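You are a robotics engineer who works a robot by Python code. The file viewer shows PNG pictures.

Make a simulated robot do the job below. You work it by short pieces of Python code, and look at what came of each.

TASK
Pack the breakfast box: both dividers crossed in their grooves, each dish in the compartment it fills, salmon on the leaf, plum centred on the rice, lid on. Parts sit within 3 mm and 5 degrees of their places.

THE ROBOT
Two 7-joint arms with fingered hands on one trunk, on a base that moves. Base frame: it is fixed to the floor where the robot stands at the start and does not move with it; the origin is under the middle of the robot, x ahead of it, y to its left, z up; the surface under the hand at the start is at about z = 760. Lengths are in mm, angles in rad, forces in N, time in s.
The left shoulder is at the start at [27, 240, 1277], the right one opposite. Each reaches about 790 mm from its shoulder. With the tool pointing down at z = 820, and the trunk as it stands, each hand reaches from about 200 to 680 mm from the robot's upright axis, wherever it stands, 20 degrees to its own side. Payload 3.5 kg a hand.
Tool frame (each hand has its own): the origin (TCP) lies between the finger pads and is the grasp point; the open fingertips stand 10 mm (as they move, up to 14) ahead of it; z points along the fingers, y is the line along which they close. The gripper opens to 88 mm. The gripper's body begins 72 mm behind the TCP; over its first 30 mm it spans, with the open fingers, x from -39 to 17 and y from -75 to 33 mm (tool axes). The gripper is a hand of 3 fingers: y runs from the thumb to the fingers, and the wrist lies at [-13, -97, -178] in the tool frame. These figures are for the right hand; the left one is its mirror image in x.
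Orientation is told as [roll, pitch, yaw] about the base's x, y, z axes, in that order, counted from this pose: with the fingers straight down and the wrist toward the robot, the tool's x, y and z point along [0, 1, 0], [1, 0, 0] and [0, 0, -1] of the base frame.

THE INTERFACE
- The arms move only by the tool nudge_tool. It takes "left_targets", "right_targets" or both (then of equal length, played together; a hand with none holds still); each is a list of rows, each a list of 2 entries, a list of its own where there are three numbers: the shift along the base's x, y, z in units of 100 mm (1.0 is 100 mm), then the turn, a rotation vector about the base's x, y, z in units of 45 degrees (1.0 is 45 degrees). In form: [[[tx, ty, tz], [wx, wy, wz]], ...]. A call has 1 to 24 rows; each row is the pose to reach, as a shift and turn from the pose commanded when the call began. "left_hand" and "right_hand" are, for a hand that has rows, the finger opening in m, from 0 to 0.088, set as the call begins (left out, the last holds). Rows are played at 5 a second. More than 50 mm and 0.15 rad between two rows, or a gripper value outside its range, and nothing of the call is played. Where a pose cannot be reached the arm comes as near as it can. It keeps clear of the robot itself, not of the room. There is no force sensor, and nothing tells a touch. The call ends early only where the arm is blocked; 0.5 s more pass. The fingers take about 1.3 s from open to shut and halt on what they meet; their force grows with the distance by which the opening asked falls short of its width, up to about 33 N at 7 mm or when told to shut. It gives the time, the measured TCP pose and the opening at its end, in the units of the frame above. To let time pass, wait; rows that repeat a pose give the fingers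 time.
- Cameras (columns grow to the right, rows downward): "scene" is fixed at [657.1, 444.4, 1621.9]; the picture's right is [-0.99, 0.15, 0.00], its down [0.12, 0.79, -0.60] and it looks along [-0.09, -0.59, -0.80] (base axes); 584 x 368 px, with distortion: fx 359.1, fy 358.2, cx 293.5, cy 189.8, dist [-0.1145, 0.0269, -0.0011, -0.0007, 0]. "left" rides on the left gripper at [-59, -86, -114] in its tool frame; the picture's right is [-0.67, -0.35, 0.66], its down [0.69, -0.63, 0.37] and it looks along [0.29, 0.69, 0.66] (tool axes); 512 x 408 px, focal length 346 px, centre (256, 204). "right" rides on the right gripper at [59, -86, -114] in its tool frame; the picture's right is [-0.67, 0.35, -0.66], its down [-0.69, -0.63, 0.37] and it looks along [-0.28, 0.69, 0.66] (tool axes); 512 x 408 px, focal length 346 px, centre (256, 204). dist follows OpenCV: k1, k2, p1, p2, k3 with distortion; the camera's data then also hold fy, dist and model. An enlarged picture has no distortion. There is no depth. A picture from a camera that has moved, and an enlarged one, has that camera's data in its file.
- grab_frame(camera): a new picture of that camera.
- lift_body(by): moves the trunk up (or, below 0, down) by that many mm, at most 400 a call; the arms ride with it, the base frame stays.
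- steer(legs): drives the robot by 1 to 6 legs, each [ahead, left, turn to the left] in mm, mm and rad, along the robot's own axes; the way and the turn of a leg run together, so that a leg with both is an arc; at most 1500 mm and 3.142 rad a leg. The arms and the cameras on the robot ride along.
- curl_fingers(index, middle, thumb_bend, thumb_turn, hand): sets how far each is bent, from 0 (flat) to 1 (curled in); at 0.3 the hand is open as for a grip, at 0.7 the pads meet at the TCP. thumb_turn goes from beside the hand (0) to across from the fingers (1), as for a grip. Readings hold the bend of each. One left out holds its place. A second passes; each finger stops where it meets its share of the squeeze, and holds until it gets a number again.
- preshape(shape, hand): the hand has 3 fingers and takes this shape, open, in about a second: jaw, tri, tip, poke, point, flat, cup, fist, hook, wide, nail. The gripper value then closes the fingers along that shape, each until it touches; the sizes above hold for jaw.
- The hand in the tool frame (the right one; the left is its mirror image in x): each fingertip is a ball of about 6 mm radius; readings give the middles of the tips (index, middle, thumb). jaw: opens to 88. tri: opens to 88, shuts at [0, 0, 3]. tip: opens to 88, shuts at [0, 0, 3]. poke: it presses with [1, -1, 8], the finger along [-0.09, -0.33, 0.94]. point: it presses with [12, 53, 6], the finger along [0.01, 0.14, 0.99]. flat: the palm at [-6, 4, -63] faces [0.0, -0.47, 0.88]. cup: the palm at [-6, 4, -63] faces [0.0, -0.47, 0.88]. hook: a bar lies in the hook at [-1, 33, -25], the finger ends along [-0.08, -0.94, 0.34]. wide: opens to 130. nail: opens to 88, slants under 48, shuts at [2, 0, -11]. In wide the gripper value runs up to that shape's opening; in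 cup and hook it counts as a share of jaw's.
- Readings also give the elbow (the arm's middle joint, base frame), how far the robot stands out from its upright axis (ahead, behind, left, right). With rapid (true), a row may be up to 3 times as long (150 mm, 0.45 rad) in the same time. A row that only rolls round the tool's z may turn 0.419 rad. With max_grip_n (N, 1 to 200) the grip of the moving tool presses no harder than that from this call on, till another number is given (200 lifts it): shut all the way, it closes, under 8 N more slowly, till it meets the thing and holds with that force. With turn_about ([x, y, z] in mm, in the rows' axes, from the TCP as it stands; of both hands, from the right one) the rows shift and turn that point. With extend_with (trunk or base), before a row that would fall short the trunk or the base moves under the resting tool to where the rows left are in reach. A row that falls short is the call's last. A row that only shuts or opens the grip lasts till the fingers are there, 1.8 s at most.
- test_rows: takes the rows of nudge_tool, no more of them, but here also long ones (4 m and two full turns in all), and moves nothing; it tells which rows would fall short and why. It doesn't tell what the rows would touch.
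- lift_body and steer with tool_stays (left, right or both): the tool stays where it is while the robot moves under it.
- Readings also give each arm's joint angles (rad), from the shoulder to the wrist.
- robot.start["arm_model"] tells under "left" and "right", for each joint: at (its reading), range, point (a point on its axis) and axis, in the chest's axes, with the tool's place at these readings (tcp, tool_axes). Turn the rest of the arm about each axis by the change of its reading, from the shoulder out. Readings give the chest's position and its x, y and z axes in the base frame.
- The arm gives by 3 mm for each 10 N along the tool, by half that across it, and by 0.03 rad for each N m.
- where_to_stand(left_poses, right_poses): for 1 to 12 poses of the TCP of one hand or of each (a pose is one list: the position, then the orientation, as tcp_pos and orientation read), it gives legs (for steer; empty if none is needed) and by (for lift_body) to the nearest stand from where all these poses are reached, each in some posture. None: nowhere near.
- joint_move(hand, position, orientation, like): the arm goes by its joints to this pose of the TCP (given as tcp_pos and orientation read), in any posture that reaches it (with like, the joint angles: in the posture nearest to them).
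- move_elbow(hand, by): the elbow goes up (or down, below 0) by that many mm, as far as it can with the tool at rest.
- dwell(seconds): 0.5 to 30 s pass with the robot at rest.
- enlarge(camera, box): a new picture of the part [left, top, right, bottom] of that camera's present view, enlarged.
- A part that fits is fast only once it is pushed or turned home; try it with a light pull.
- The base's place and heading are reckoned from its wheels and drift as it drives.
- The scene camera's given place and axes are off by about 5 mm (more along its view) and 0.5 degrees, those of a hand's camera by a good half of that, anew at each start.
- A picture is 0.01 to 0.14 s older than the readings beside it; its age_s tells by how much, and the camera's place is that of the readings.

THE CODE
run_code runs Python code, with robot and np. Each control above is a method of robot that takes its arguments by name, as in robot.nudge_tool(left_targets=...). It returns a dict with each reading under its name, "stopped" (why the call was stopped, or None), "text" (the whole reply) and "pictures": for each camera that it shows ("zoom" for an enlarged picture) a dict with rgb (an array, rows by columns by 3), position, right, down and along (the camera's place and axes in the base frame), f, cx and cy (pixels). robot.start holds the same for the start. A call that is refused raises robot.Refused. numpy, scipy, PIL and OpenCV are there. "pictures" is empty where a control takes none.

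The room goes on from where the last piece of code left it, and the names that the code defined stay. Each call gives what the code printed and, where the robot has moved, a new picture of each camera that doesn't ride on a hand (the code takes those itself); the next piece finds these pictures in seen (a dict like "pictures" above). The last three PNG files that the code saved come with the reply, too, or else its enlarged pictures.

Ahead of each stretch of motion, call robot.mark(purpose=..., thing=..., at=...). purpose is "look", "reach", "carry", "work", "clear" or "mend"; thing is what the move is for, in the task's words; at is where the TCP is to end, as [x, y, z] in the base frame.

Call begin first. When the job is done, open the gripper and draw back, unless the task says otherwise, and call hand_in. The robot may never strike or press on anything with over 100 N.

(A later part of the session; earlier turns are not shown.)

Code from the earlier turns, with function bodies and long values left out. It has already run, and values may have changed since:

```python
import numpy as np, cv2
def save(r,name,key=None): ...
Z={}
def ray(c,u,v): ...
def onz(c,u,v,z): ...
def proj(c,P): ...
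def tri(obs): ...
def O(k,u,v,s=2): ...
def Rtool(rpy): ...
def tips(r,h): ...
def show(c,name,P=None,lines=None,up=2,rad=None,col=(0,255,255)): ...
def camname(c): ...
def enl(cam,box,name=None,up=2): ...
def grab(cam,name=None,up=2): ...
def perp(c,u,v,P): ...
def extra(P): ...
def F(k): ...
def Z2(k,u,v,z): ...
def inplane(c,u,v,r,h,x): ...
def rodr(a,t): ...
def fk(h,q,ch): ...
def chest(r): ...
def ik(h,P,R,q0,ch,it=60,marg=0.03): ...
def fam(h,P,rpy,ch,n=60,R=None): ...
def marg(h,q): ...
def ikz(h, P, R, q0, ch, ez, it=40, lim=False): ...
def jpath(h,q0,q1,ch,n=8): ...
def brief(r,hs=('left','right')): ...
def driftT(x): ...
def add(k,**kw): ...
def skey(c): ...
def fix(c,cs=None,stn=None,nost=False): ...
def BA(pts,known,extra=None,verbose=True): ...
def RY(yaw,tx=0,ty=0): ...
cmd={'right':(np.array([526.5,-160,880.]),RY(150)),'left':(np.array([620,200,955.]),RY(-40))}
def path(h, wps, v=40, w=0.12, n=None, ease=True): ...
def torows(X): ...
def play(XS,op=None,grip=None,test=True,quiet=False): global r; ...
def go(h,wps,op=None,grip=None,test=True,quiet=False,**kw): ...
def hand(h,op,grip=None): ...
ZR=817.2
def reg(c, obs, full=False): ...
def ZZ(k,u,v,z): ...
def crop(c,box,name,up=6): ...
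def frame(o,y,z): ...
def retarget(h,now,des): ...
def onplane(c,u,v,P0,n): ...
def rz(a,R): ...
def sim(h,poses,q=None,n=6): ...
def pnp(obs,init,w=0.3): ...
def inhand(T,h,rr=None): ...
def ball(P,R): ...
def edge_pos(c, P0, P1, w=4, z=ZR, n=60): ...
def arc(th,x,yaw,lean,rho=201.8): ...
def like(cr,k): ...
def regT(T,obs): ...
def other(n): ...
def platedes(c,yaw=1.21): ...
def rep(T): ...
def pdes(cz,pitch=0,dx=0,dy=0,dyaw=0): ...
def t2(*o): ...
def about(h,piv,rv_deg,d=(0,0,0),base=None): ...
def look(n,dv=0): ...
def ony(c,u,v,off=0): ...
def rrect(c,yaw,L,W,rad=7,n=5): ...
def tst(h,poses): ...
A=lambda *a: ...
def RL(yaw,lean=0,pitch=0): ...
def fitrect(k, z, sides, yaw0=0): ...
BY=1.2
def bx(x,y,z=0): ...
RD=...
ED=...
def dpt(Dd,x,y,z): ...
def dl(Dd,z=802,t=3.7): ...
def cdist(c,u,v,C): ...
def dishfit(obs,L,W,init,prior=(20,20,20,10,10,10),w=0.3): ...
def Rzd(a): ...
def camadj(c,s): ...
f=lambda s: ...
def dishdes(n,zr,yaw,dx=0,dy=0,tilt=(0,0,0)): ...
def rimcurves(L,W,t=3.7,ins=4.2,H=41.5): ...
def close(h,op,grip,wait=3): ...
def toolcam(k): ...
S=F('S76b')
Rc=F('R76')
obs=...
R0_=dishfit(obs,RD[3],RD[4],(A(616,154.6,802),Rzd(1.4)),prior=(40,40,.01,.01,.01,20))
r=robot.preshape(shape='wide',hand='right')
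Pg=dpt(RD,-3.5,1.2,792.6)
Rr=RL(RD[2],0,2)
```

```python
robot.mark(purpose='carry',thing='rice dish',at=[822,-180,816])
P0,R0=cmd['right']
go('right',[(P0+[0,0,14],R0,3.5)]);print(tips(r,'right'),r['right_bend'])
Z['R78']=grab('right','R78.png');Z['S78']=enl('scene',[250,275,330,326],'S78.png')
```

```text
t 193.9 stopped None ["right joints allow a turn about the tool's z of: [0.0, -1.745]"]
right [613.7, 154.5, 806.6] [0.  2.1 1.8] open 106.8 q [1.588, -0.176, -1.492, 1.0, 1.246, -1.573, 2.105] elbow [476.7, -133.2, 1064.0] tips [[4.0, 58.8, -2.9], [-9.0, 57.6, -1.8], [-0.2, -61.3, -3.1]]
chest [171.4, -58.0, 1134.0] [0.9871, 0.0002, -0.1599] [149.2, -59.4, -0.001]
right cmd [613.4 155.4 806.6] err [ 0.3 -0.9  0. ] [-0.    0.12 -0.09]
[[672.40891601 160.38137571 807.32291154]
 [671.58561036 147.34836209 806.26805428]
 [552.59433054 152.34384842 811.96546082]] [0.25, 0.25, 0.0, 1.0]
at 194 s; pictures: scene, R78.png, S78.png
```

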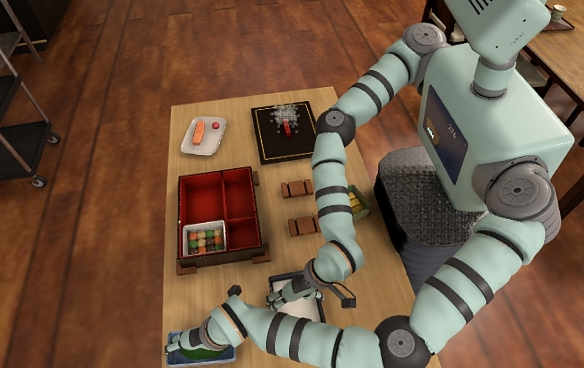

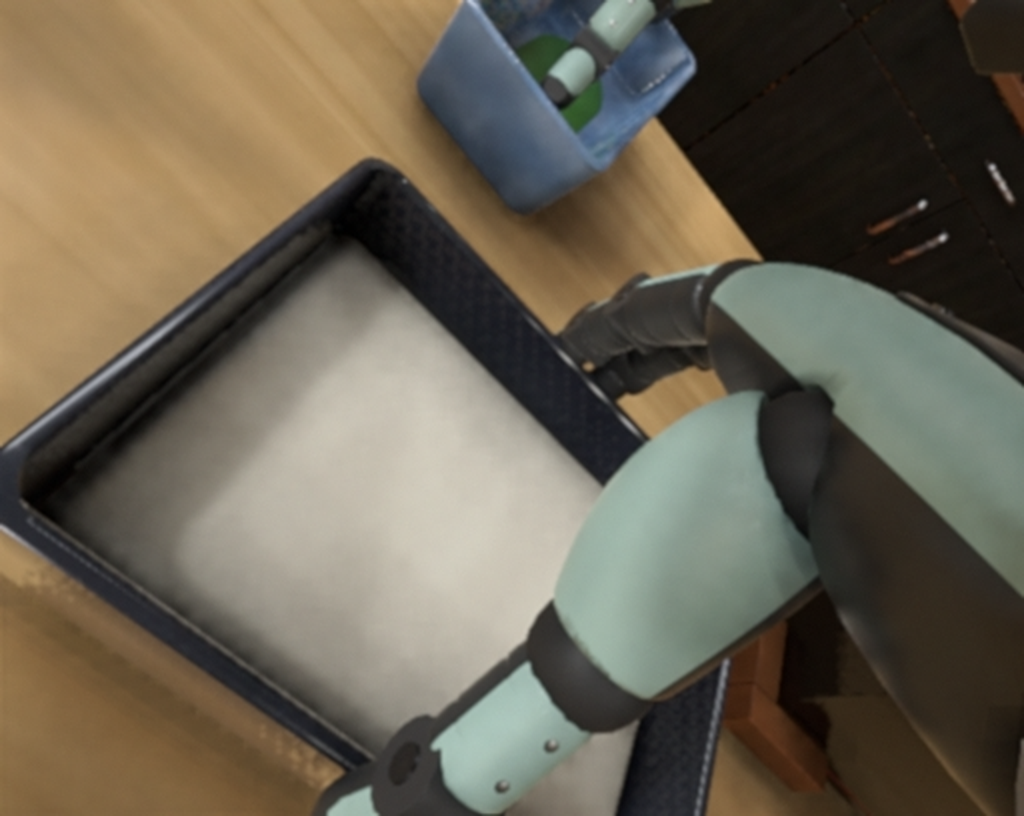

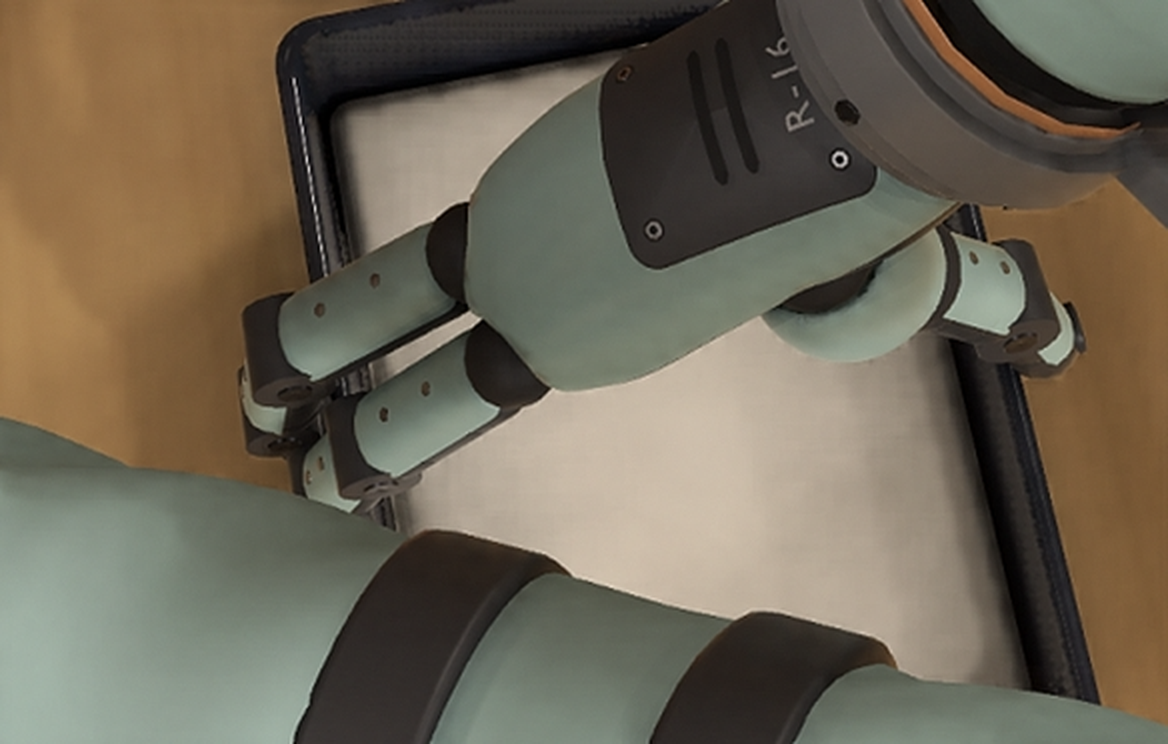

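```python
S=F('S78');Rc=F('R78')
obs=[(S,'o',[(315,17),(390,3),(276,70),(308,275),(980,210),(1098,695),(1040,440)]),(Rc,'o',[(360,163),(15,443),(395,168),(645,433),(10,535),(340,770),(728,670),(710,805)])]
R1=dishfit(obs,RD[3],RD[4],(A(614,154.4,814),Rzd(1.9)),prior=(40,40,2,2,2,20))
print('tips in dish frame',((tips(r,'right')-R1[0])@R1[1]).round(1))
H=retarget('right',R1,dishdes('rice',865,BY));print(H[0])
P0,R0=cmd['right']
pl=[(A(613,125,836),R0,16),(A(630,68,867),R0,26),(A(725,-70,872),R0,32),(H[0]+[-22,20,8],H[1],26),(H[0],H[1],12)]
go('right',pl,w=0.07);print(tips(r,'right'))
Z['S79']=enl('scene',[165,152,275,236],'S79.png');Z['R79']=grab('right','R79.png')
```

```text
dish [612.7 155.5 813.2] rpy [0.17 0.62 2.32] res 0.95 0.4
tips in dish frame [[ 59.9   2.5  -5.2]
 [ 58.6 -10.5  -6.2]
 [-60.2  -0.7  -1.8]]
[ 826.72509521 -179.60706808  858.45140691]
t 198.7 stopped None ["right joints allow a turn about the tool's z of: [1.047, -1.047]"]
right [827.1, -178.6, 857.6] [-0.3  1.3  0.6] open 105.5 q [1.487, 0.661, -1.386, 1.176, 1.297, -1.138, 1.34] elbow [518.8, -377.7, 1104.5] tips [[4.9, 56.4, -3.2], [-8.6, 55.7, -0.3], [1.8, -61.2, -4.1]]
chest [172.5, -60.1, 1134.4] [0.9871, 0.0005, -0.1602] [149.2, -59.4, -0.001]
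right cmd [ 826.7 -179.6  858.5] err [ 0.4  1.  -0.9] [-0.11 -0.12 -0.17]
[[ 883.49871644 -173.06335298  859.53399176]
 [ 882.8852774  -186.58524993  856.71761192]
 [ 765.98847479 -177.45166633  863.03625021]]
at 199 s; pictures: scene, S79.png, R79.png
```

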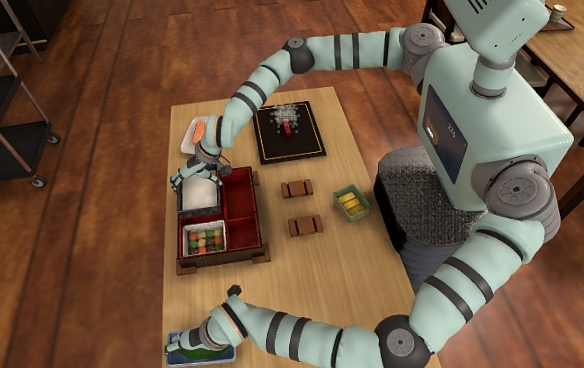

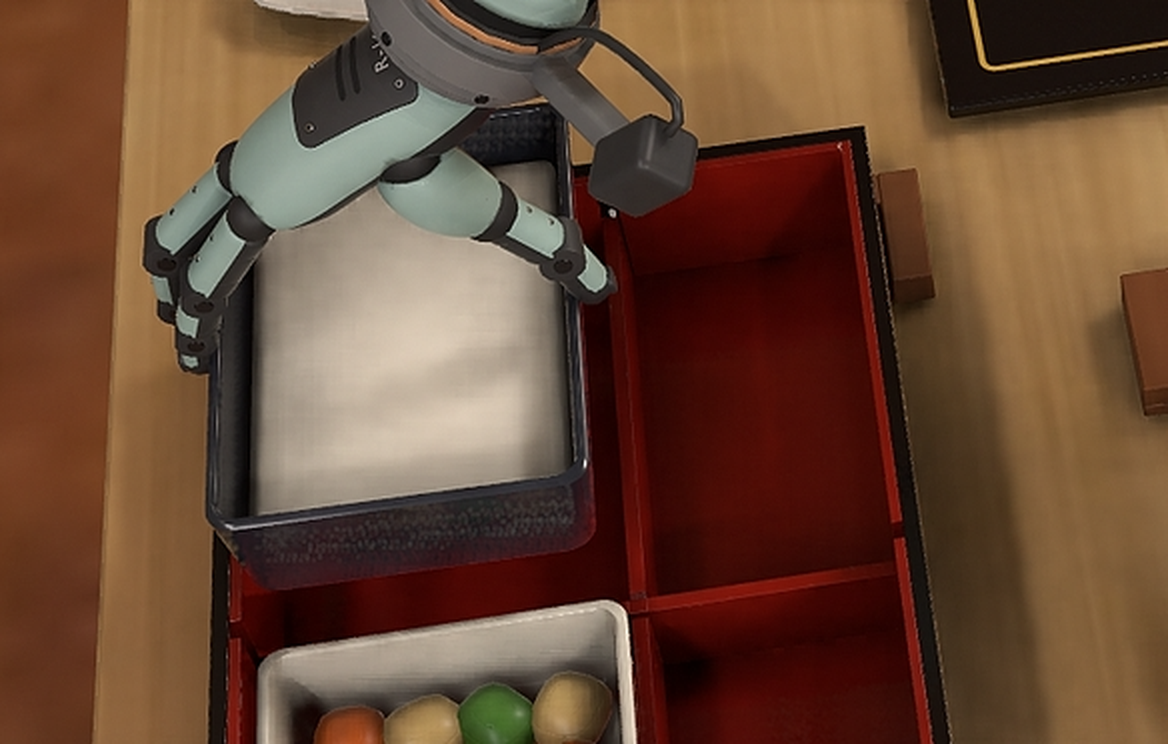

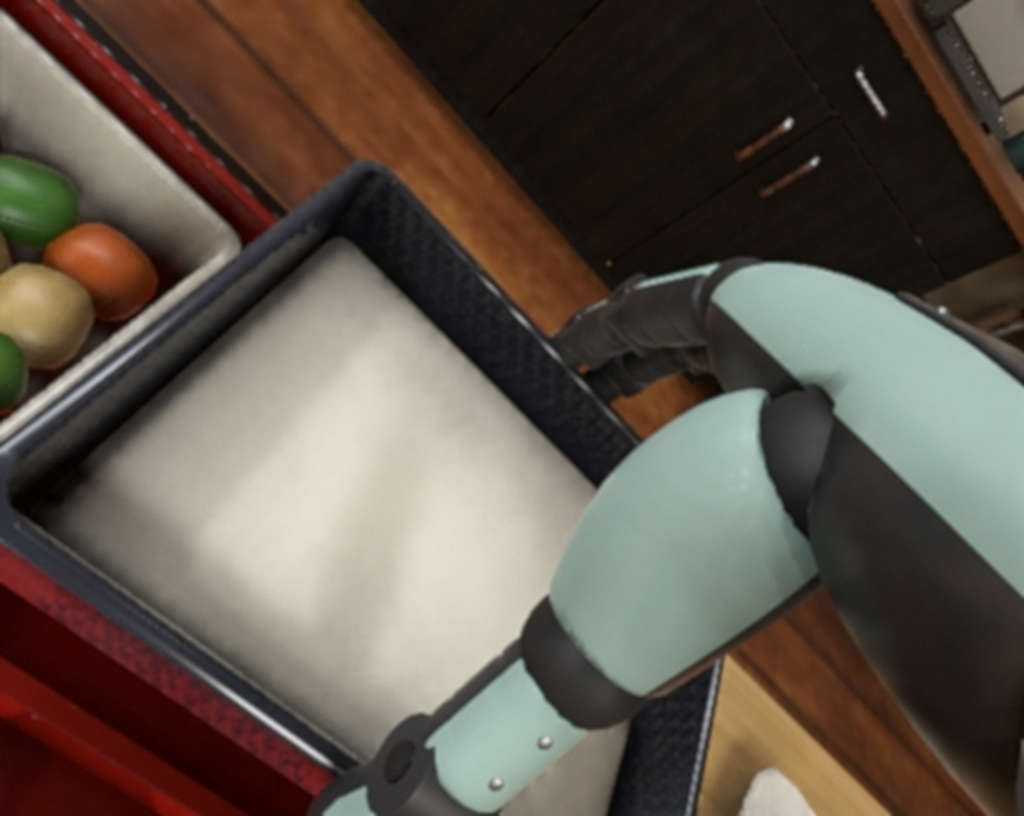

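```python
S=F('S79');Rc=F('R79')
obs=[(S,'o',[(497,111),(545,105),(568,130),(588,455),(555,486),(245,529),(207,500),(209,380)]),(S,'i',[(240,516),(555,474),(574,450),(220,500)]),(S,'b',[(300,587),(560,550),(595,510)]),
(Rc,'o',[(350,166),(10,443),(385,169),(638,436),(10,545),(330,772),(720,665),(700,805)])]
R2=dishfit(obs,RD[3],RD[4],dishdes('rice',864,BY),prior=(40,40,2,3,3,20))
R2s=dishfit(obs[:3],RD[3],RD[4],dishdes('rice',864,BY),prior=(40,40,.5,2,2,20))
print('tips in dish frame',((tips(r,'right')-R2[0])@R2[1]).round(1))
print(ZZ('S79',841,149,ZR),ZZ('S79',864,126,ZR),ZZ('S79',640,605,798.3))
```

```text
dish [ 826.4 -180.5  861.2] rpy [ 0.32 -0.52  1.16] res 1.22 0.46
dish [ 825.8 -178.9  863.5] rpy [ 0.56 -0.94  1.19] res 1.32 0.49
tips in dish frame [[ 57.2   6.3  -2.2]
 [ 56.3  -7.3  -5. ]
 [-60.3   4.3   2.4]]
[ 688.24271429 -260.03151514  817.2       ] [ 679.74892713 -268.99293051  817.2       ] [ 764.87539694 -101.72922578  798.3       ]
at 199 s; pictures: none, as the robot has not moved
```

```python
Vn=(A(826.1,-179.7,862),R2[1])
W=[retarget('right',Vn,dishdes('rice',z,BY,dx=dx,dy=-0.2,tilt=(0,-t,0))) for z,dx,t in [(850,-1,1.5),(835,-3,4),(822,-4.6,7)]]
print([w[0].round(1) for w in W])
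go('right',[(w[0],w[1],6) for w in W],w=0.04);print(tips(r,'right'))
Z['S80']=enl('scene',[165,152,275,236],'S80.png');Z['R80']=grab('right','R80.png')
```

```text
[array([ 825.6, -179.7,  846.5]), array([ 823.8, -179.7,  831.5]), array([ 822.4, -179.7,  818.5])]
t 200.6 stopped None ["right joints allow a turn about the tool's z of: [1.222, -0.524]"]
right [822.9, -179.1, 816.8] [-0.6 -5.   0.8] open 105.5 q [1.396, 0.66, -1.412, 1.243, 1.016, -1.049, 1.501] elbow [510.2, -387.6, 1076.0] tips [[4.4, 56.8, -2.1], [-8.6, 55.7, -0.3], [1.8, -61.2, -4.1]]
chest [172.5, -60.1, 1134.3] [0.9871, 0.0005, -0.1602] [149.3, -59.4, -0.001]
right cmd [ 822.4 -179.7  818.5] err [ 0.5  0.6 -1.7] [ 0.02  0.06 -0.02]
[[ 879.23211093 -173.89008599  823.83989167]
 [ 878.46546    -186.91944532  822.07976612]
 [ 761.55831652 -178.11774994  815.48734911]]
at 201 s; pictures: scene, S80.png, R80.png
```

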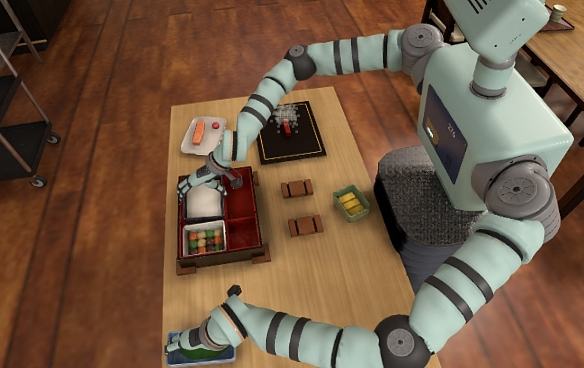

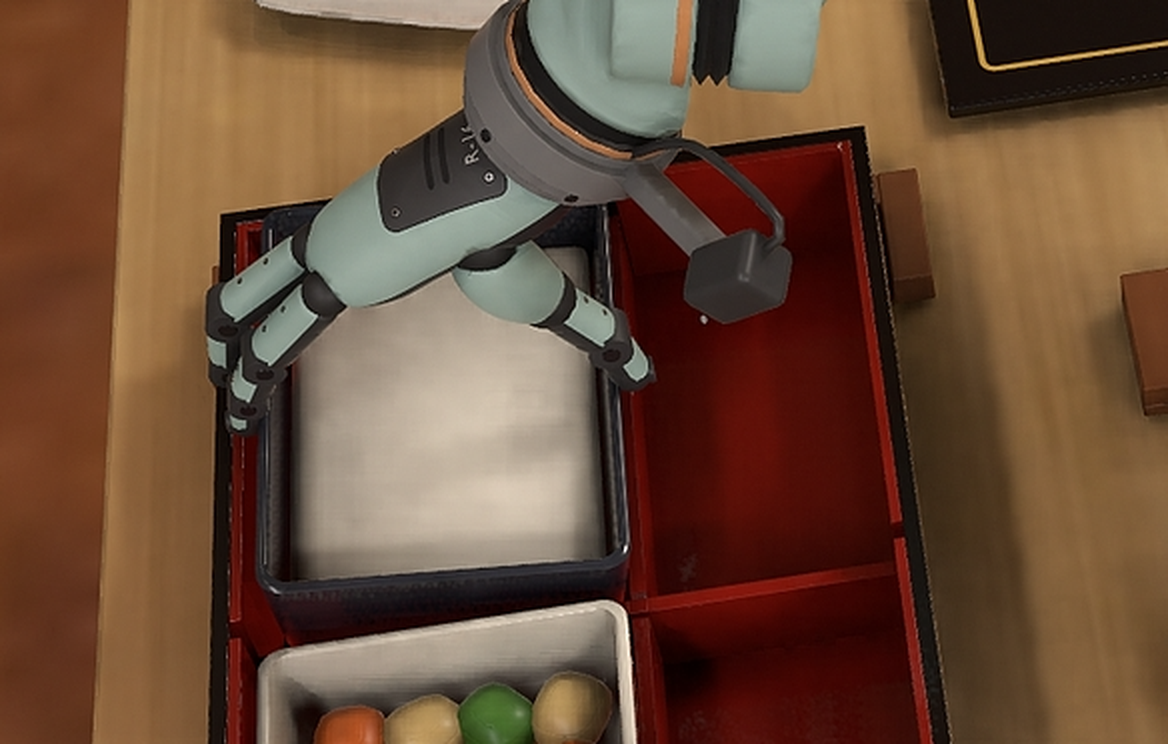

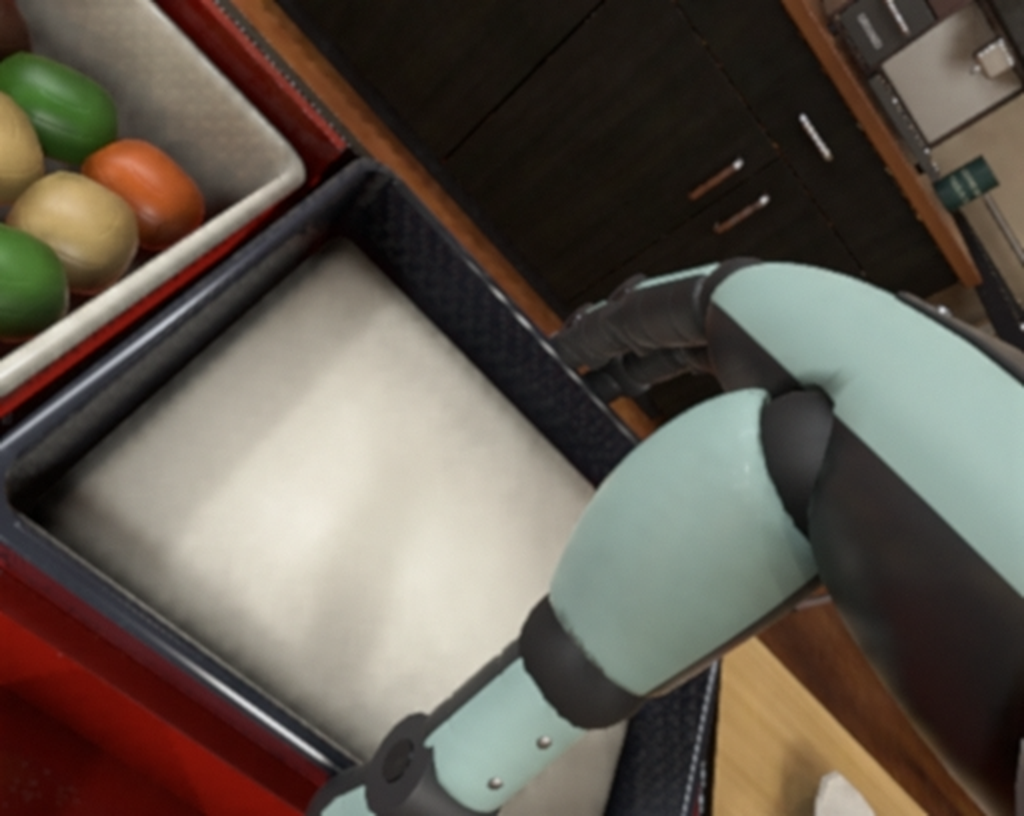

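```python
robot.mark(purpose='clear',thing='rice dish',at=[815,-178,850])
close('right',122,22,3)
Re=RL(90+ED[2],0,2.5);Pe=dpt(ED,-1.2,-1.0,797.5);print(Pe)
pl=[(A(812,-178,848),RY(3,0,-3),14),(A(660,-160,865),RY(45),42),(A(480,-125,850),RL(98,0,2),36),(Pe+[0,0,22],Re,20)]
sim('right',[p[:2] for p in pl]+[(Pe,Re),(Pe+[20,0,50],Re),(A(600,-70,872),RL(98,0,2)),(A(723,-51,860),RL(91,0,2)),(A(723,-55,818),RL(91,0,-6))])
Z['S81']=enl('scene',[165,152,275,236],'S81.png')
```

```text
t 202.5 stopped None ["right joints allow a turn about the tool's z of: [1.222, -0.524]"]
right [822.9, -179.1, 816.5] [-0.6 -5.   0.8] open 122.2 q [1.395, 0.658, -1.412, 1.241, 1.016, -1.049, 1.499] elbow [510.2, -387.6, 1076.0] tips [[5.0, 65.7, -8.1], [-9.4, 66.8, -7.8], [0.7, -67.4, -8.8]]
chest [172.4, -60.1, 1134.3] [0.9871, 0.0004, -0.1601] [149.3, -59.4, -0.001]
right cmd [ 822.4 -179.7  818.5] err [ 0.5  0.6 -2. ] [ 0.02  0.06 -0.02]
[ 412.55245814 -113.83889982  797.5       ]
right [ 812. -178.  848.] q [ 1.44  0.71 -1.4   1.32  1.13 -1.09  1.44] e 0.0 elbow [ 513. -395. 1094.] minz 1077 marg 1.12
right [ 660. -160.  865.] q [ 1.41  1.05 -1.44  1.91  1.29 -0.83  0.82] e 0.0 elbow [ 471. -480. 1126.] minz 1098 marg 0.6
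right [ 480. -125.  850.] q [ 1.43  1.05 -1.57  2.25  1.64 -0.76 -0.06] e 0.0 elbow [ 470. -481. 1128.] minz 1128 marg 0.26
right [ 413. -114.  820.] q [ 1.36  0.95 -1.63  2.34  1.46 -0.8  -0.03] e 0.0 elbow [ 479. -464. 1095.] minz 1095 marg 0.17
right [ 413. -114.  798.] q [ 1.31  0.92 -1.65  2.3   1.41 -0.79 -0.05] e 0.0 elbow [ 477. -462. 1079.] minz 1079 marg 0.22
right [ 433. -114.  848.] q [ 1.45  0.99 -1.61  2.33  1.64 -0.8  -0.12] e 0.001 elbow [ 482. -465. 1123.] minz 1086 marg 0.18
right [600. -70. 872.] q [ 1.54  0.8  -1.49  1.73  2.11 -0.91 -0.41] e 0.0 elbow [ 512. -411. 1129.] minz 1128 marg 0.75
right [723. -51. 860.] q [ 1.53  0.52 -1.39  1.05  2.33 -1.12 -0.65] e 0.0 elbow [ 530. -331. 1100.] minz 1100 marg 0.53
right [723. -55. 818.] q [ 1.38  0.5  -1.3   0.99  2.37 -1.05 -0.86] e 0.0 elbow [ 519. -341. 1057.] minz 1057 marg 0.5
at 203 s; pictures: scene, S81.png
```

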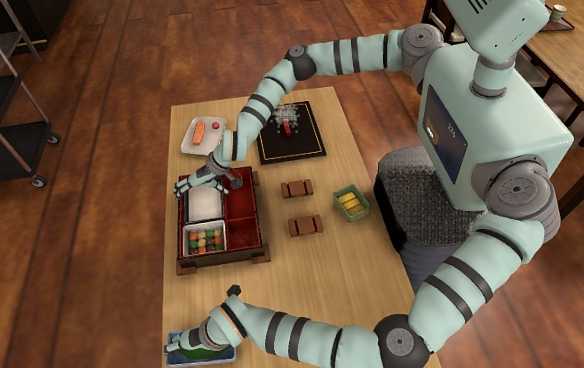

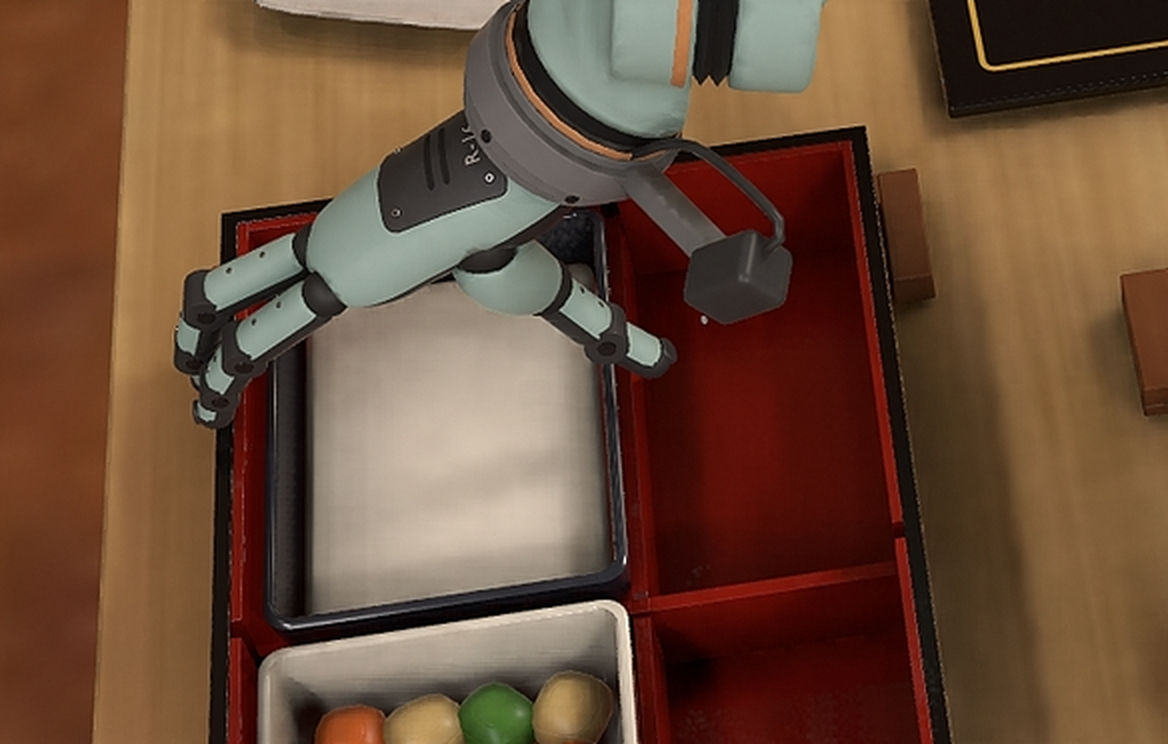

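```python
robot.mark(purpose='reach',thing='egg dish',at=[float(x) for x in Pe])
go('right',pl,op=112,w=0.13);print(tips(r,'right'))
Z['S82']=enl('scene',[315,170,400,230],None);Z['R82']=grab('right',None);Z['S82b']=enl('scene',[168,164,270,262],'S82b.png')
show(F('S82'),'a.png',P=tips(r,'right'),rad=6,lines=dl(ED));show(F('R82'),'b.png',P=tips(r,'right'),rad=6,lines=dl(ED))
```

```text
t 207.4 stopped None ["right joints allow a turn about the tool's z of: [0.524, -4.363]"]
right [413.0, -113.9, 819.5] [ -0.1   2.6 109.5] open 112.0 q [1.342, 0.953, -1.609, 2.349, 1.464, -0.826, -0.021] elbow [473.3, -466.3, 1091.7] tips [[4.5, 60.7, -5.1], [-8.8, 61.8, -3.8], [-0.2, -61.3, -6.1]]
chest [172.3, -59.7, 1134.9] [0.9873, 0.0005, -0.1592] [149.2, -59.4, -0.001]
right cmd [ 412.6 -113.8  819.5] err [ 0.4 -0.1  0. ] [-0.11 -0.1  -0.21]
[[ 388.44202372  -58.02182093  821.79889198]
 [ 400.63406051  -52.60337508  820.46297156]
 [ 433.5220782  -171.29643511  828.41254974]]
at 207 s; pictures: scene, S82b.png, a.png, b.png
```

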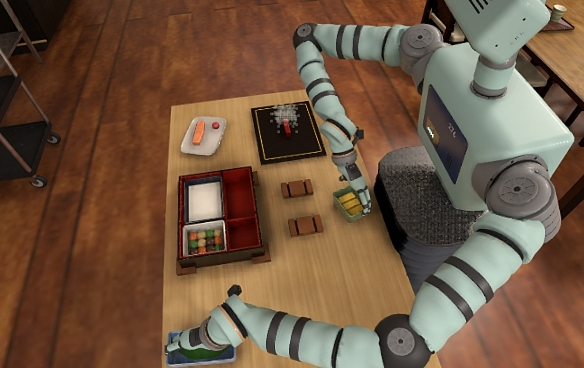

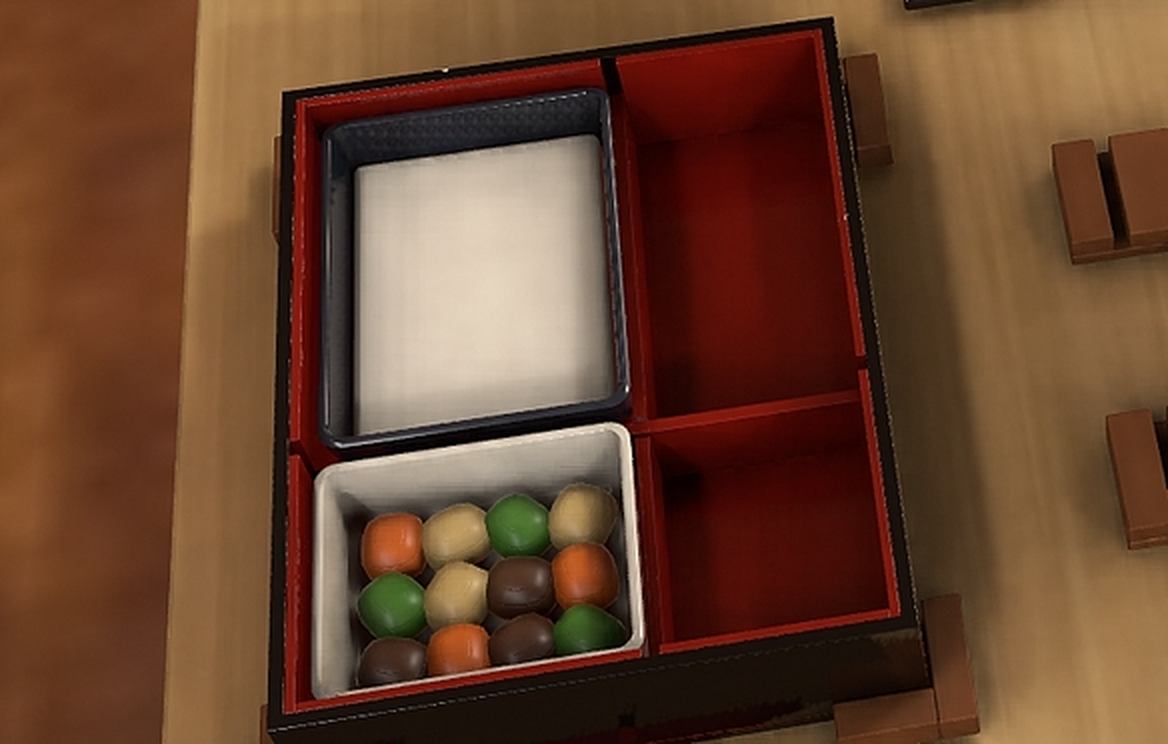

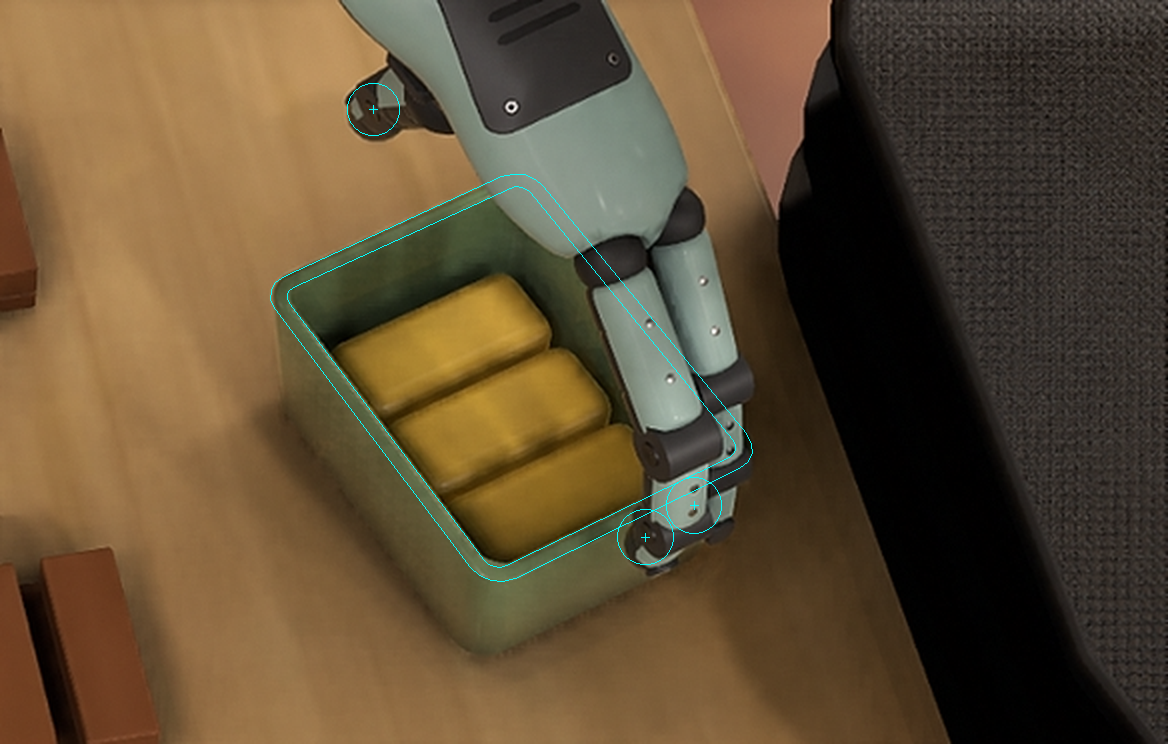

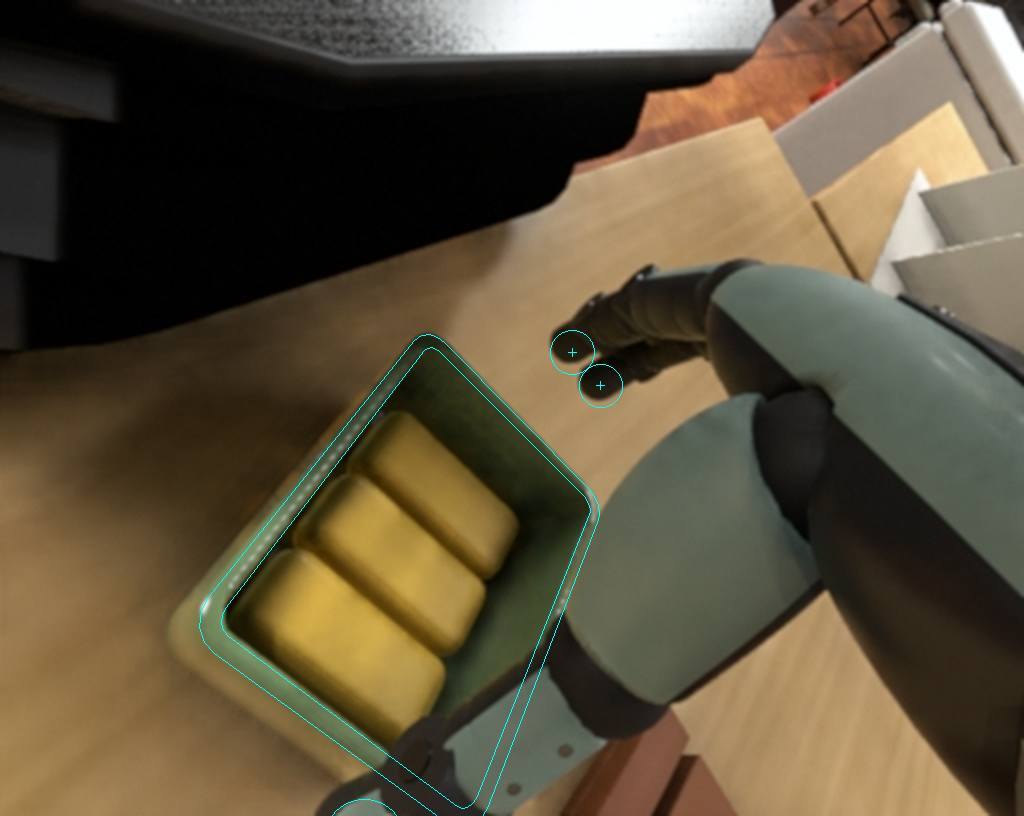

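```python
Pg=Pe+A(-0.3,0,-0.6)
go('right',[(Pg,Re,8)],quiet=True);brief(r,['right'])
close('right',78,18,5);print(tips(r,'right'))
Z['R83a']=grab('right','R83a.png')
robot.mark(purpose='carry',thing='egg dish',at=[723,-55,820])
go('right',[(Pg+[0,0,13],Re,3.5)]);print(tips(r,'right'))
Z['R83']=grab('right','R83.png');Z['S83']=enl('scene',[315,170,400,230],'S83.png')
```

```text
t 208.4 stopped None ["right joints allow a turn about the tool's z of: [0.873, -4.363]"]
right [412.3, -112.6, 798.2] [ -0.1   2.6 109.5] open 112.0 q [1.288, 0.923, -1.628, 2.304, 1.408, -0.81, -0.044] elbow [475.5, -463.8, 1073.6] tips [[4.5, 60.7, -5.1], [-8.8, 61.8, -3.8], [-0.2, -61.3, -6.1]]
chest [172.5, -59.7, 1134.9] [0.9872, 0.0005, -0.1594] [149.3, -59.4, -0.001]
t 210.5 stopped None ["right joints allow a turn about the tool's z of: [0.873, -4.363]"]
right [413.7, -113.3, 797.8] [ -0.1   2.8 109.5] open 91.3 q [1.293, 0.925, -1.628, 2.304, 1.412, -0.815, -0.04] elbow [472.8, -461.1, 1075.1] tips [[5.2, 51.7, 1.1], [-9.2, 50.2, 3.1], [-0.4, -52.2, 0.0]]
chest [172.0, -59.9, 1135.0] [0.9873, 0.0005, -0.1589] [149.2, -59.4, -0.001]
right cmd [ 412.3 -113.8  796.9] err [1.4 0.5 0.9] [-0.25 -0.21 -0.15]
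[[ 391.54087563  -66.42939336  794.15864859]
 [ 405.64813263  -63.11232956  792.26328911]
 [ 431.52321043 -162.29787727  800.35757562]]
t 211.7 stopped None ["right joints allow a turn about the tool's z of: [0.524, -4.363]"]
right [412.0, -113.6, 811.0] [ -0.2   2.6 109.5] open 91.2 q [1.319, 0.942, -1.616, 2.335, 1.44, -0.82, -0.026] elbow [475.9, -465.5, 1083.7] tips [[5.2, 51.7, 1.1], [-9.5, 50.5, 3.6], [-0.7, -51.8, 1.0]]
chest [172.3, -59.8, 1134.9] [0.9872, 0.0005, -0.1592] [149.2, -59.4, -0.001]
right cmd [ 412.3 -113.8  809.9] err [-0.3  0.2  1.1] [-0.02 -0.19 -0.2 ]
[[ 389.88416207  -66.69376512  807.55981944]
 [ 404.18553835  -63.02042661  805.16039857]
 [ 429.94476435 -162.18948105  812.33332806]]
at 212 s; pictures: scene, R83a.png, R83.png, S83.png
```

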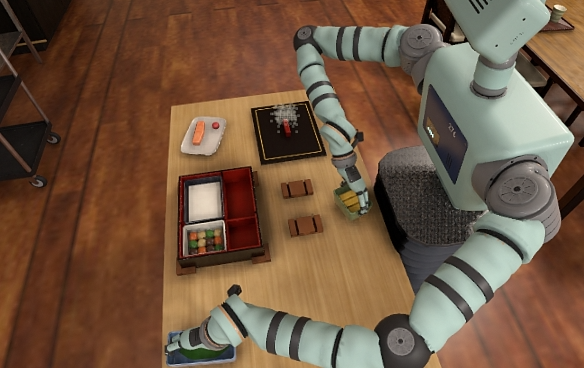

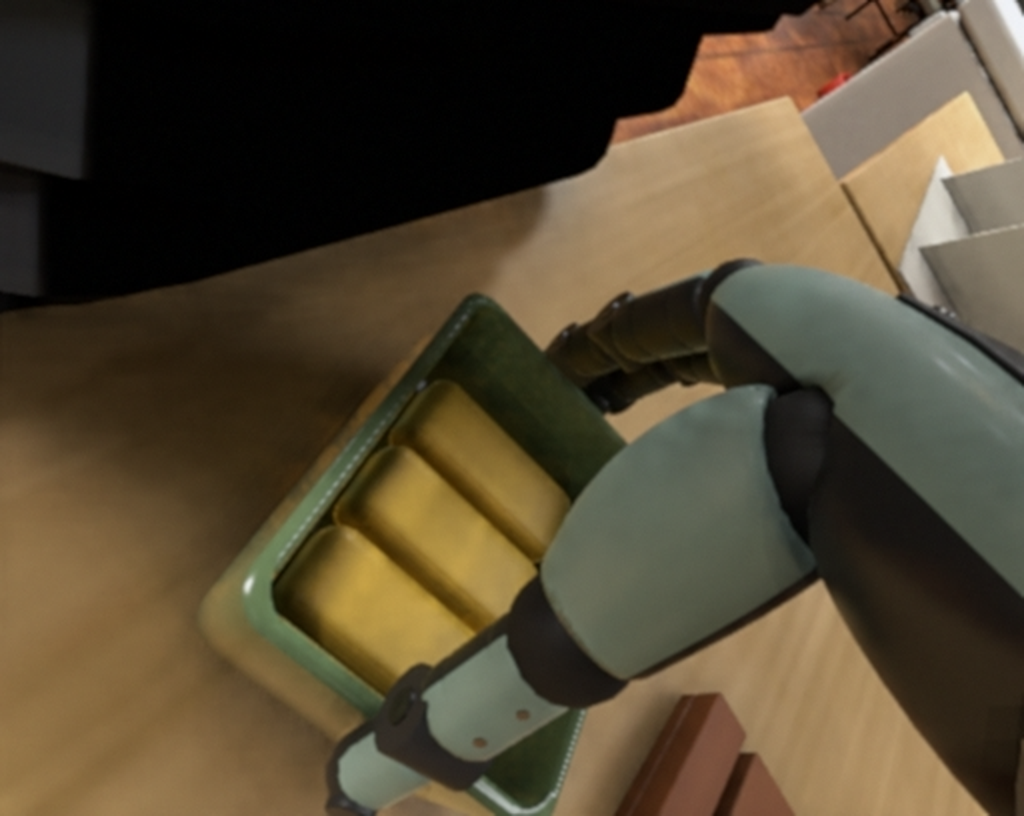

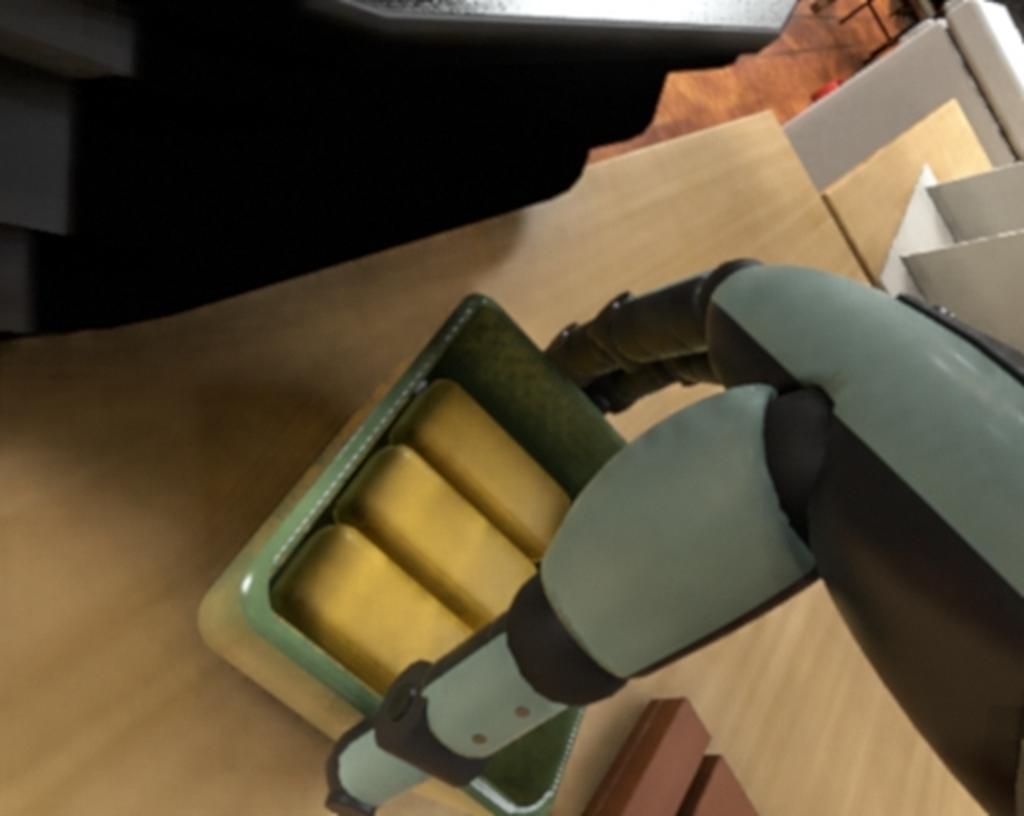

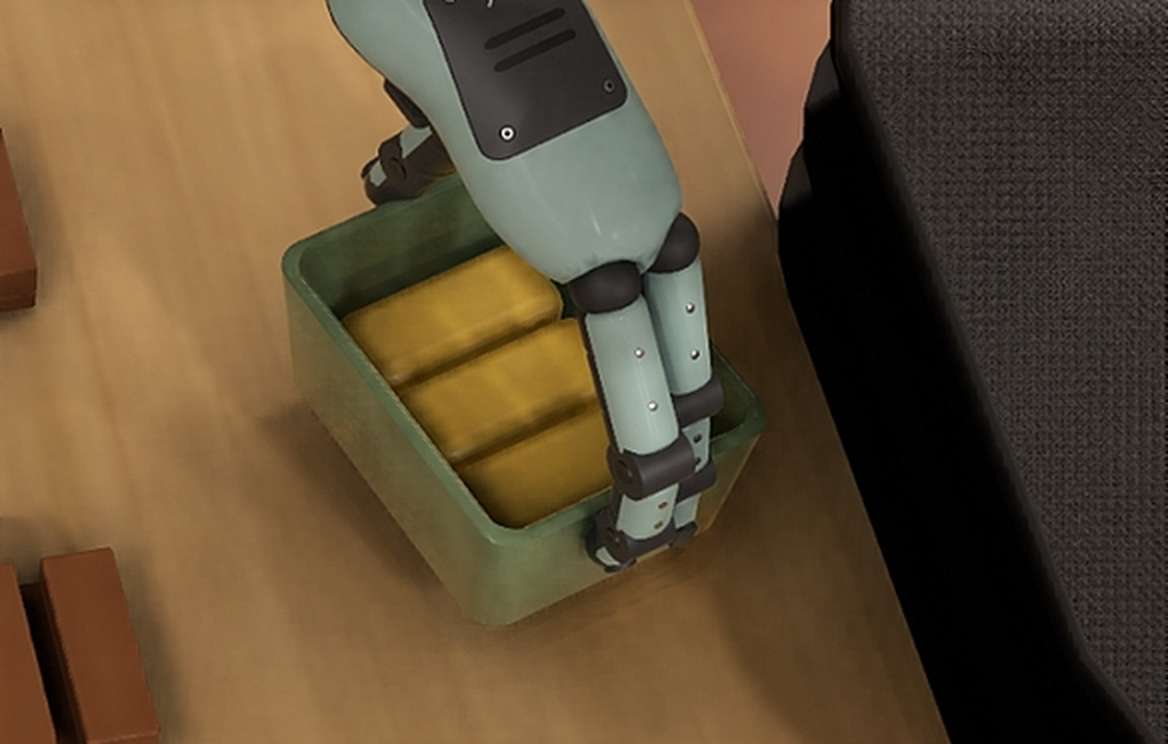

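```python
S=F('S83');Rc=F('R83')
obs=[(S,'o',[(300,241),(455,175),(285,280),(480,525),(735,365),(762,405),(530,540),(600,506),(735,448)]),(S,'i',[(303,275),(497,518),(530,523),(605,489)]),
(Rc,'o',[(463,300),(250,570),(493,303),(620,438),(255,632),(365,715),(582,715),(556,798)]),(Rc,'i',[(275,575),(282,617),(385,695)])]
E1=dishfit(obs,ED[3],ED[4],(A(413,-113,815),Rzd(19.7)),prior=(40,40,2,2,2,20))
print('tips in dish frame',((tips(r,'right')-E1[0])@E1[1]).round(1))
H=retarget('right',E1,dishdes('egg',865,BY));print(H[0])
P0,R0=cmd['right']
pl=[(A(432,-110,840),R0,16),(A(540,-88,868),RL(102,0,2.5),32),(H[0]+[-30,-5,8],H[1],30),(H[0],H[1],12)]
go('right',pl,w=0.07);print(tips(r,'right'))
Z['S84']=enl('scene',[200,185,295,256],'S84.png');Z['R84']=grab('right','R84.png')
```

```text
dish [ 412.  -113.1  813.7] rpy [ 1.1  -0.31 19.41] res 1.29 0.53
tips in dish frame [[ -5.4  51.   -7.1]
 [  9.3  49.7  -9.6]
 [  0.6 -52.3  -0.4]]
[722.76968822 -51.89079308 861.20952118]
t 215.1 stopped None ["right joints allow a turn about the tool's z of: [0.698, -0.524]"]
right [721.1, -52.1, 860.8] [ 0.4  3.4 91.6] open 85.8 q [1.524, 0.513, -1.361, 1.059, 2.3, -1.166, -0.606] elbow [527.7, -334.0, 1099.6] tips [[5.2, 51.7, 1.1], [-9.5, 50.5, 3.6], [-0.7, -51.8, 1.0]]
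chest [173.0, -58.9, 1133.6] [0.987, 0.0004, -0.1605] [149.2, -59.4, -0.001]
right cmd [722.8 -51.9 861.2] err [-1.7 -0.2 -0.4] [0.22 0.09 0.05]
[[ 714.49225054   -0.71339217  856.68974664]
 [ 729.20571643   -1.66492364  854.16219659]
 [ 723.20086307 -103.83111773  862.85130022]]
at 215 s; pictures: scene, S84.png, R84.png
```

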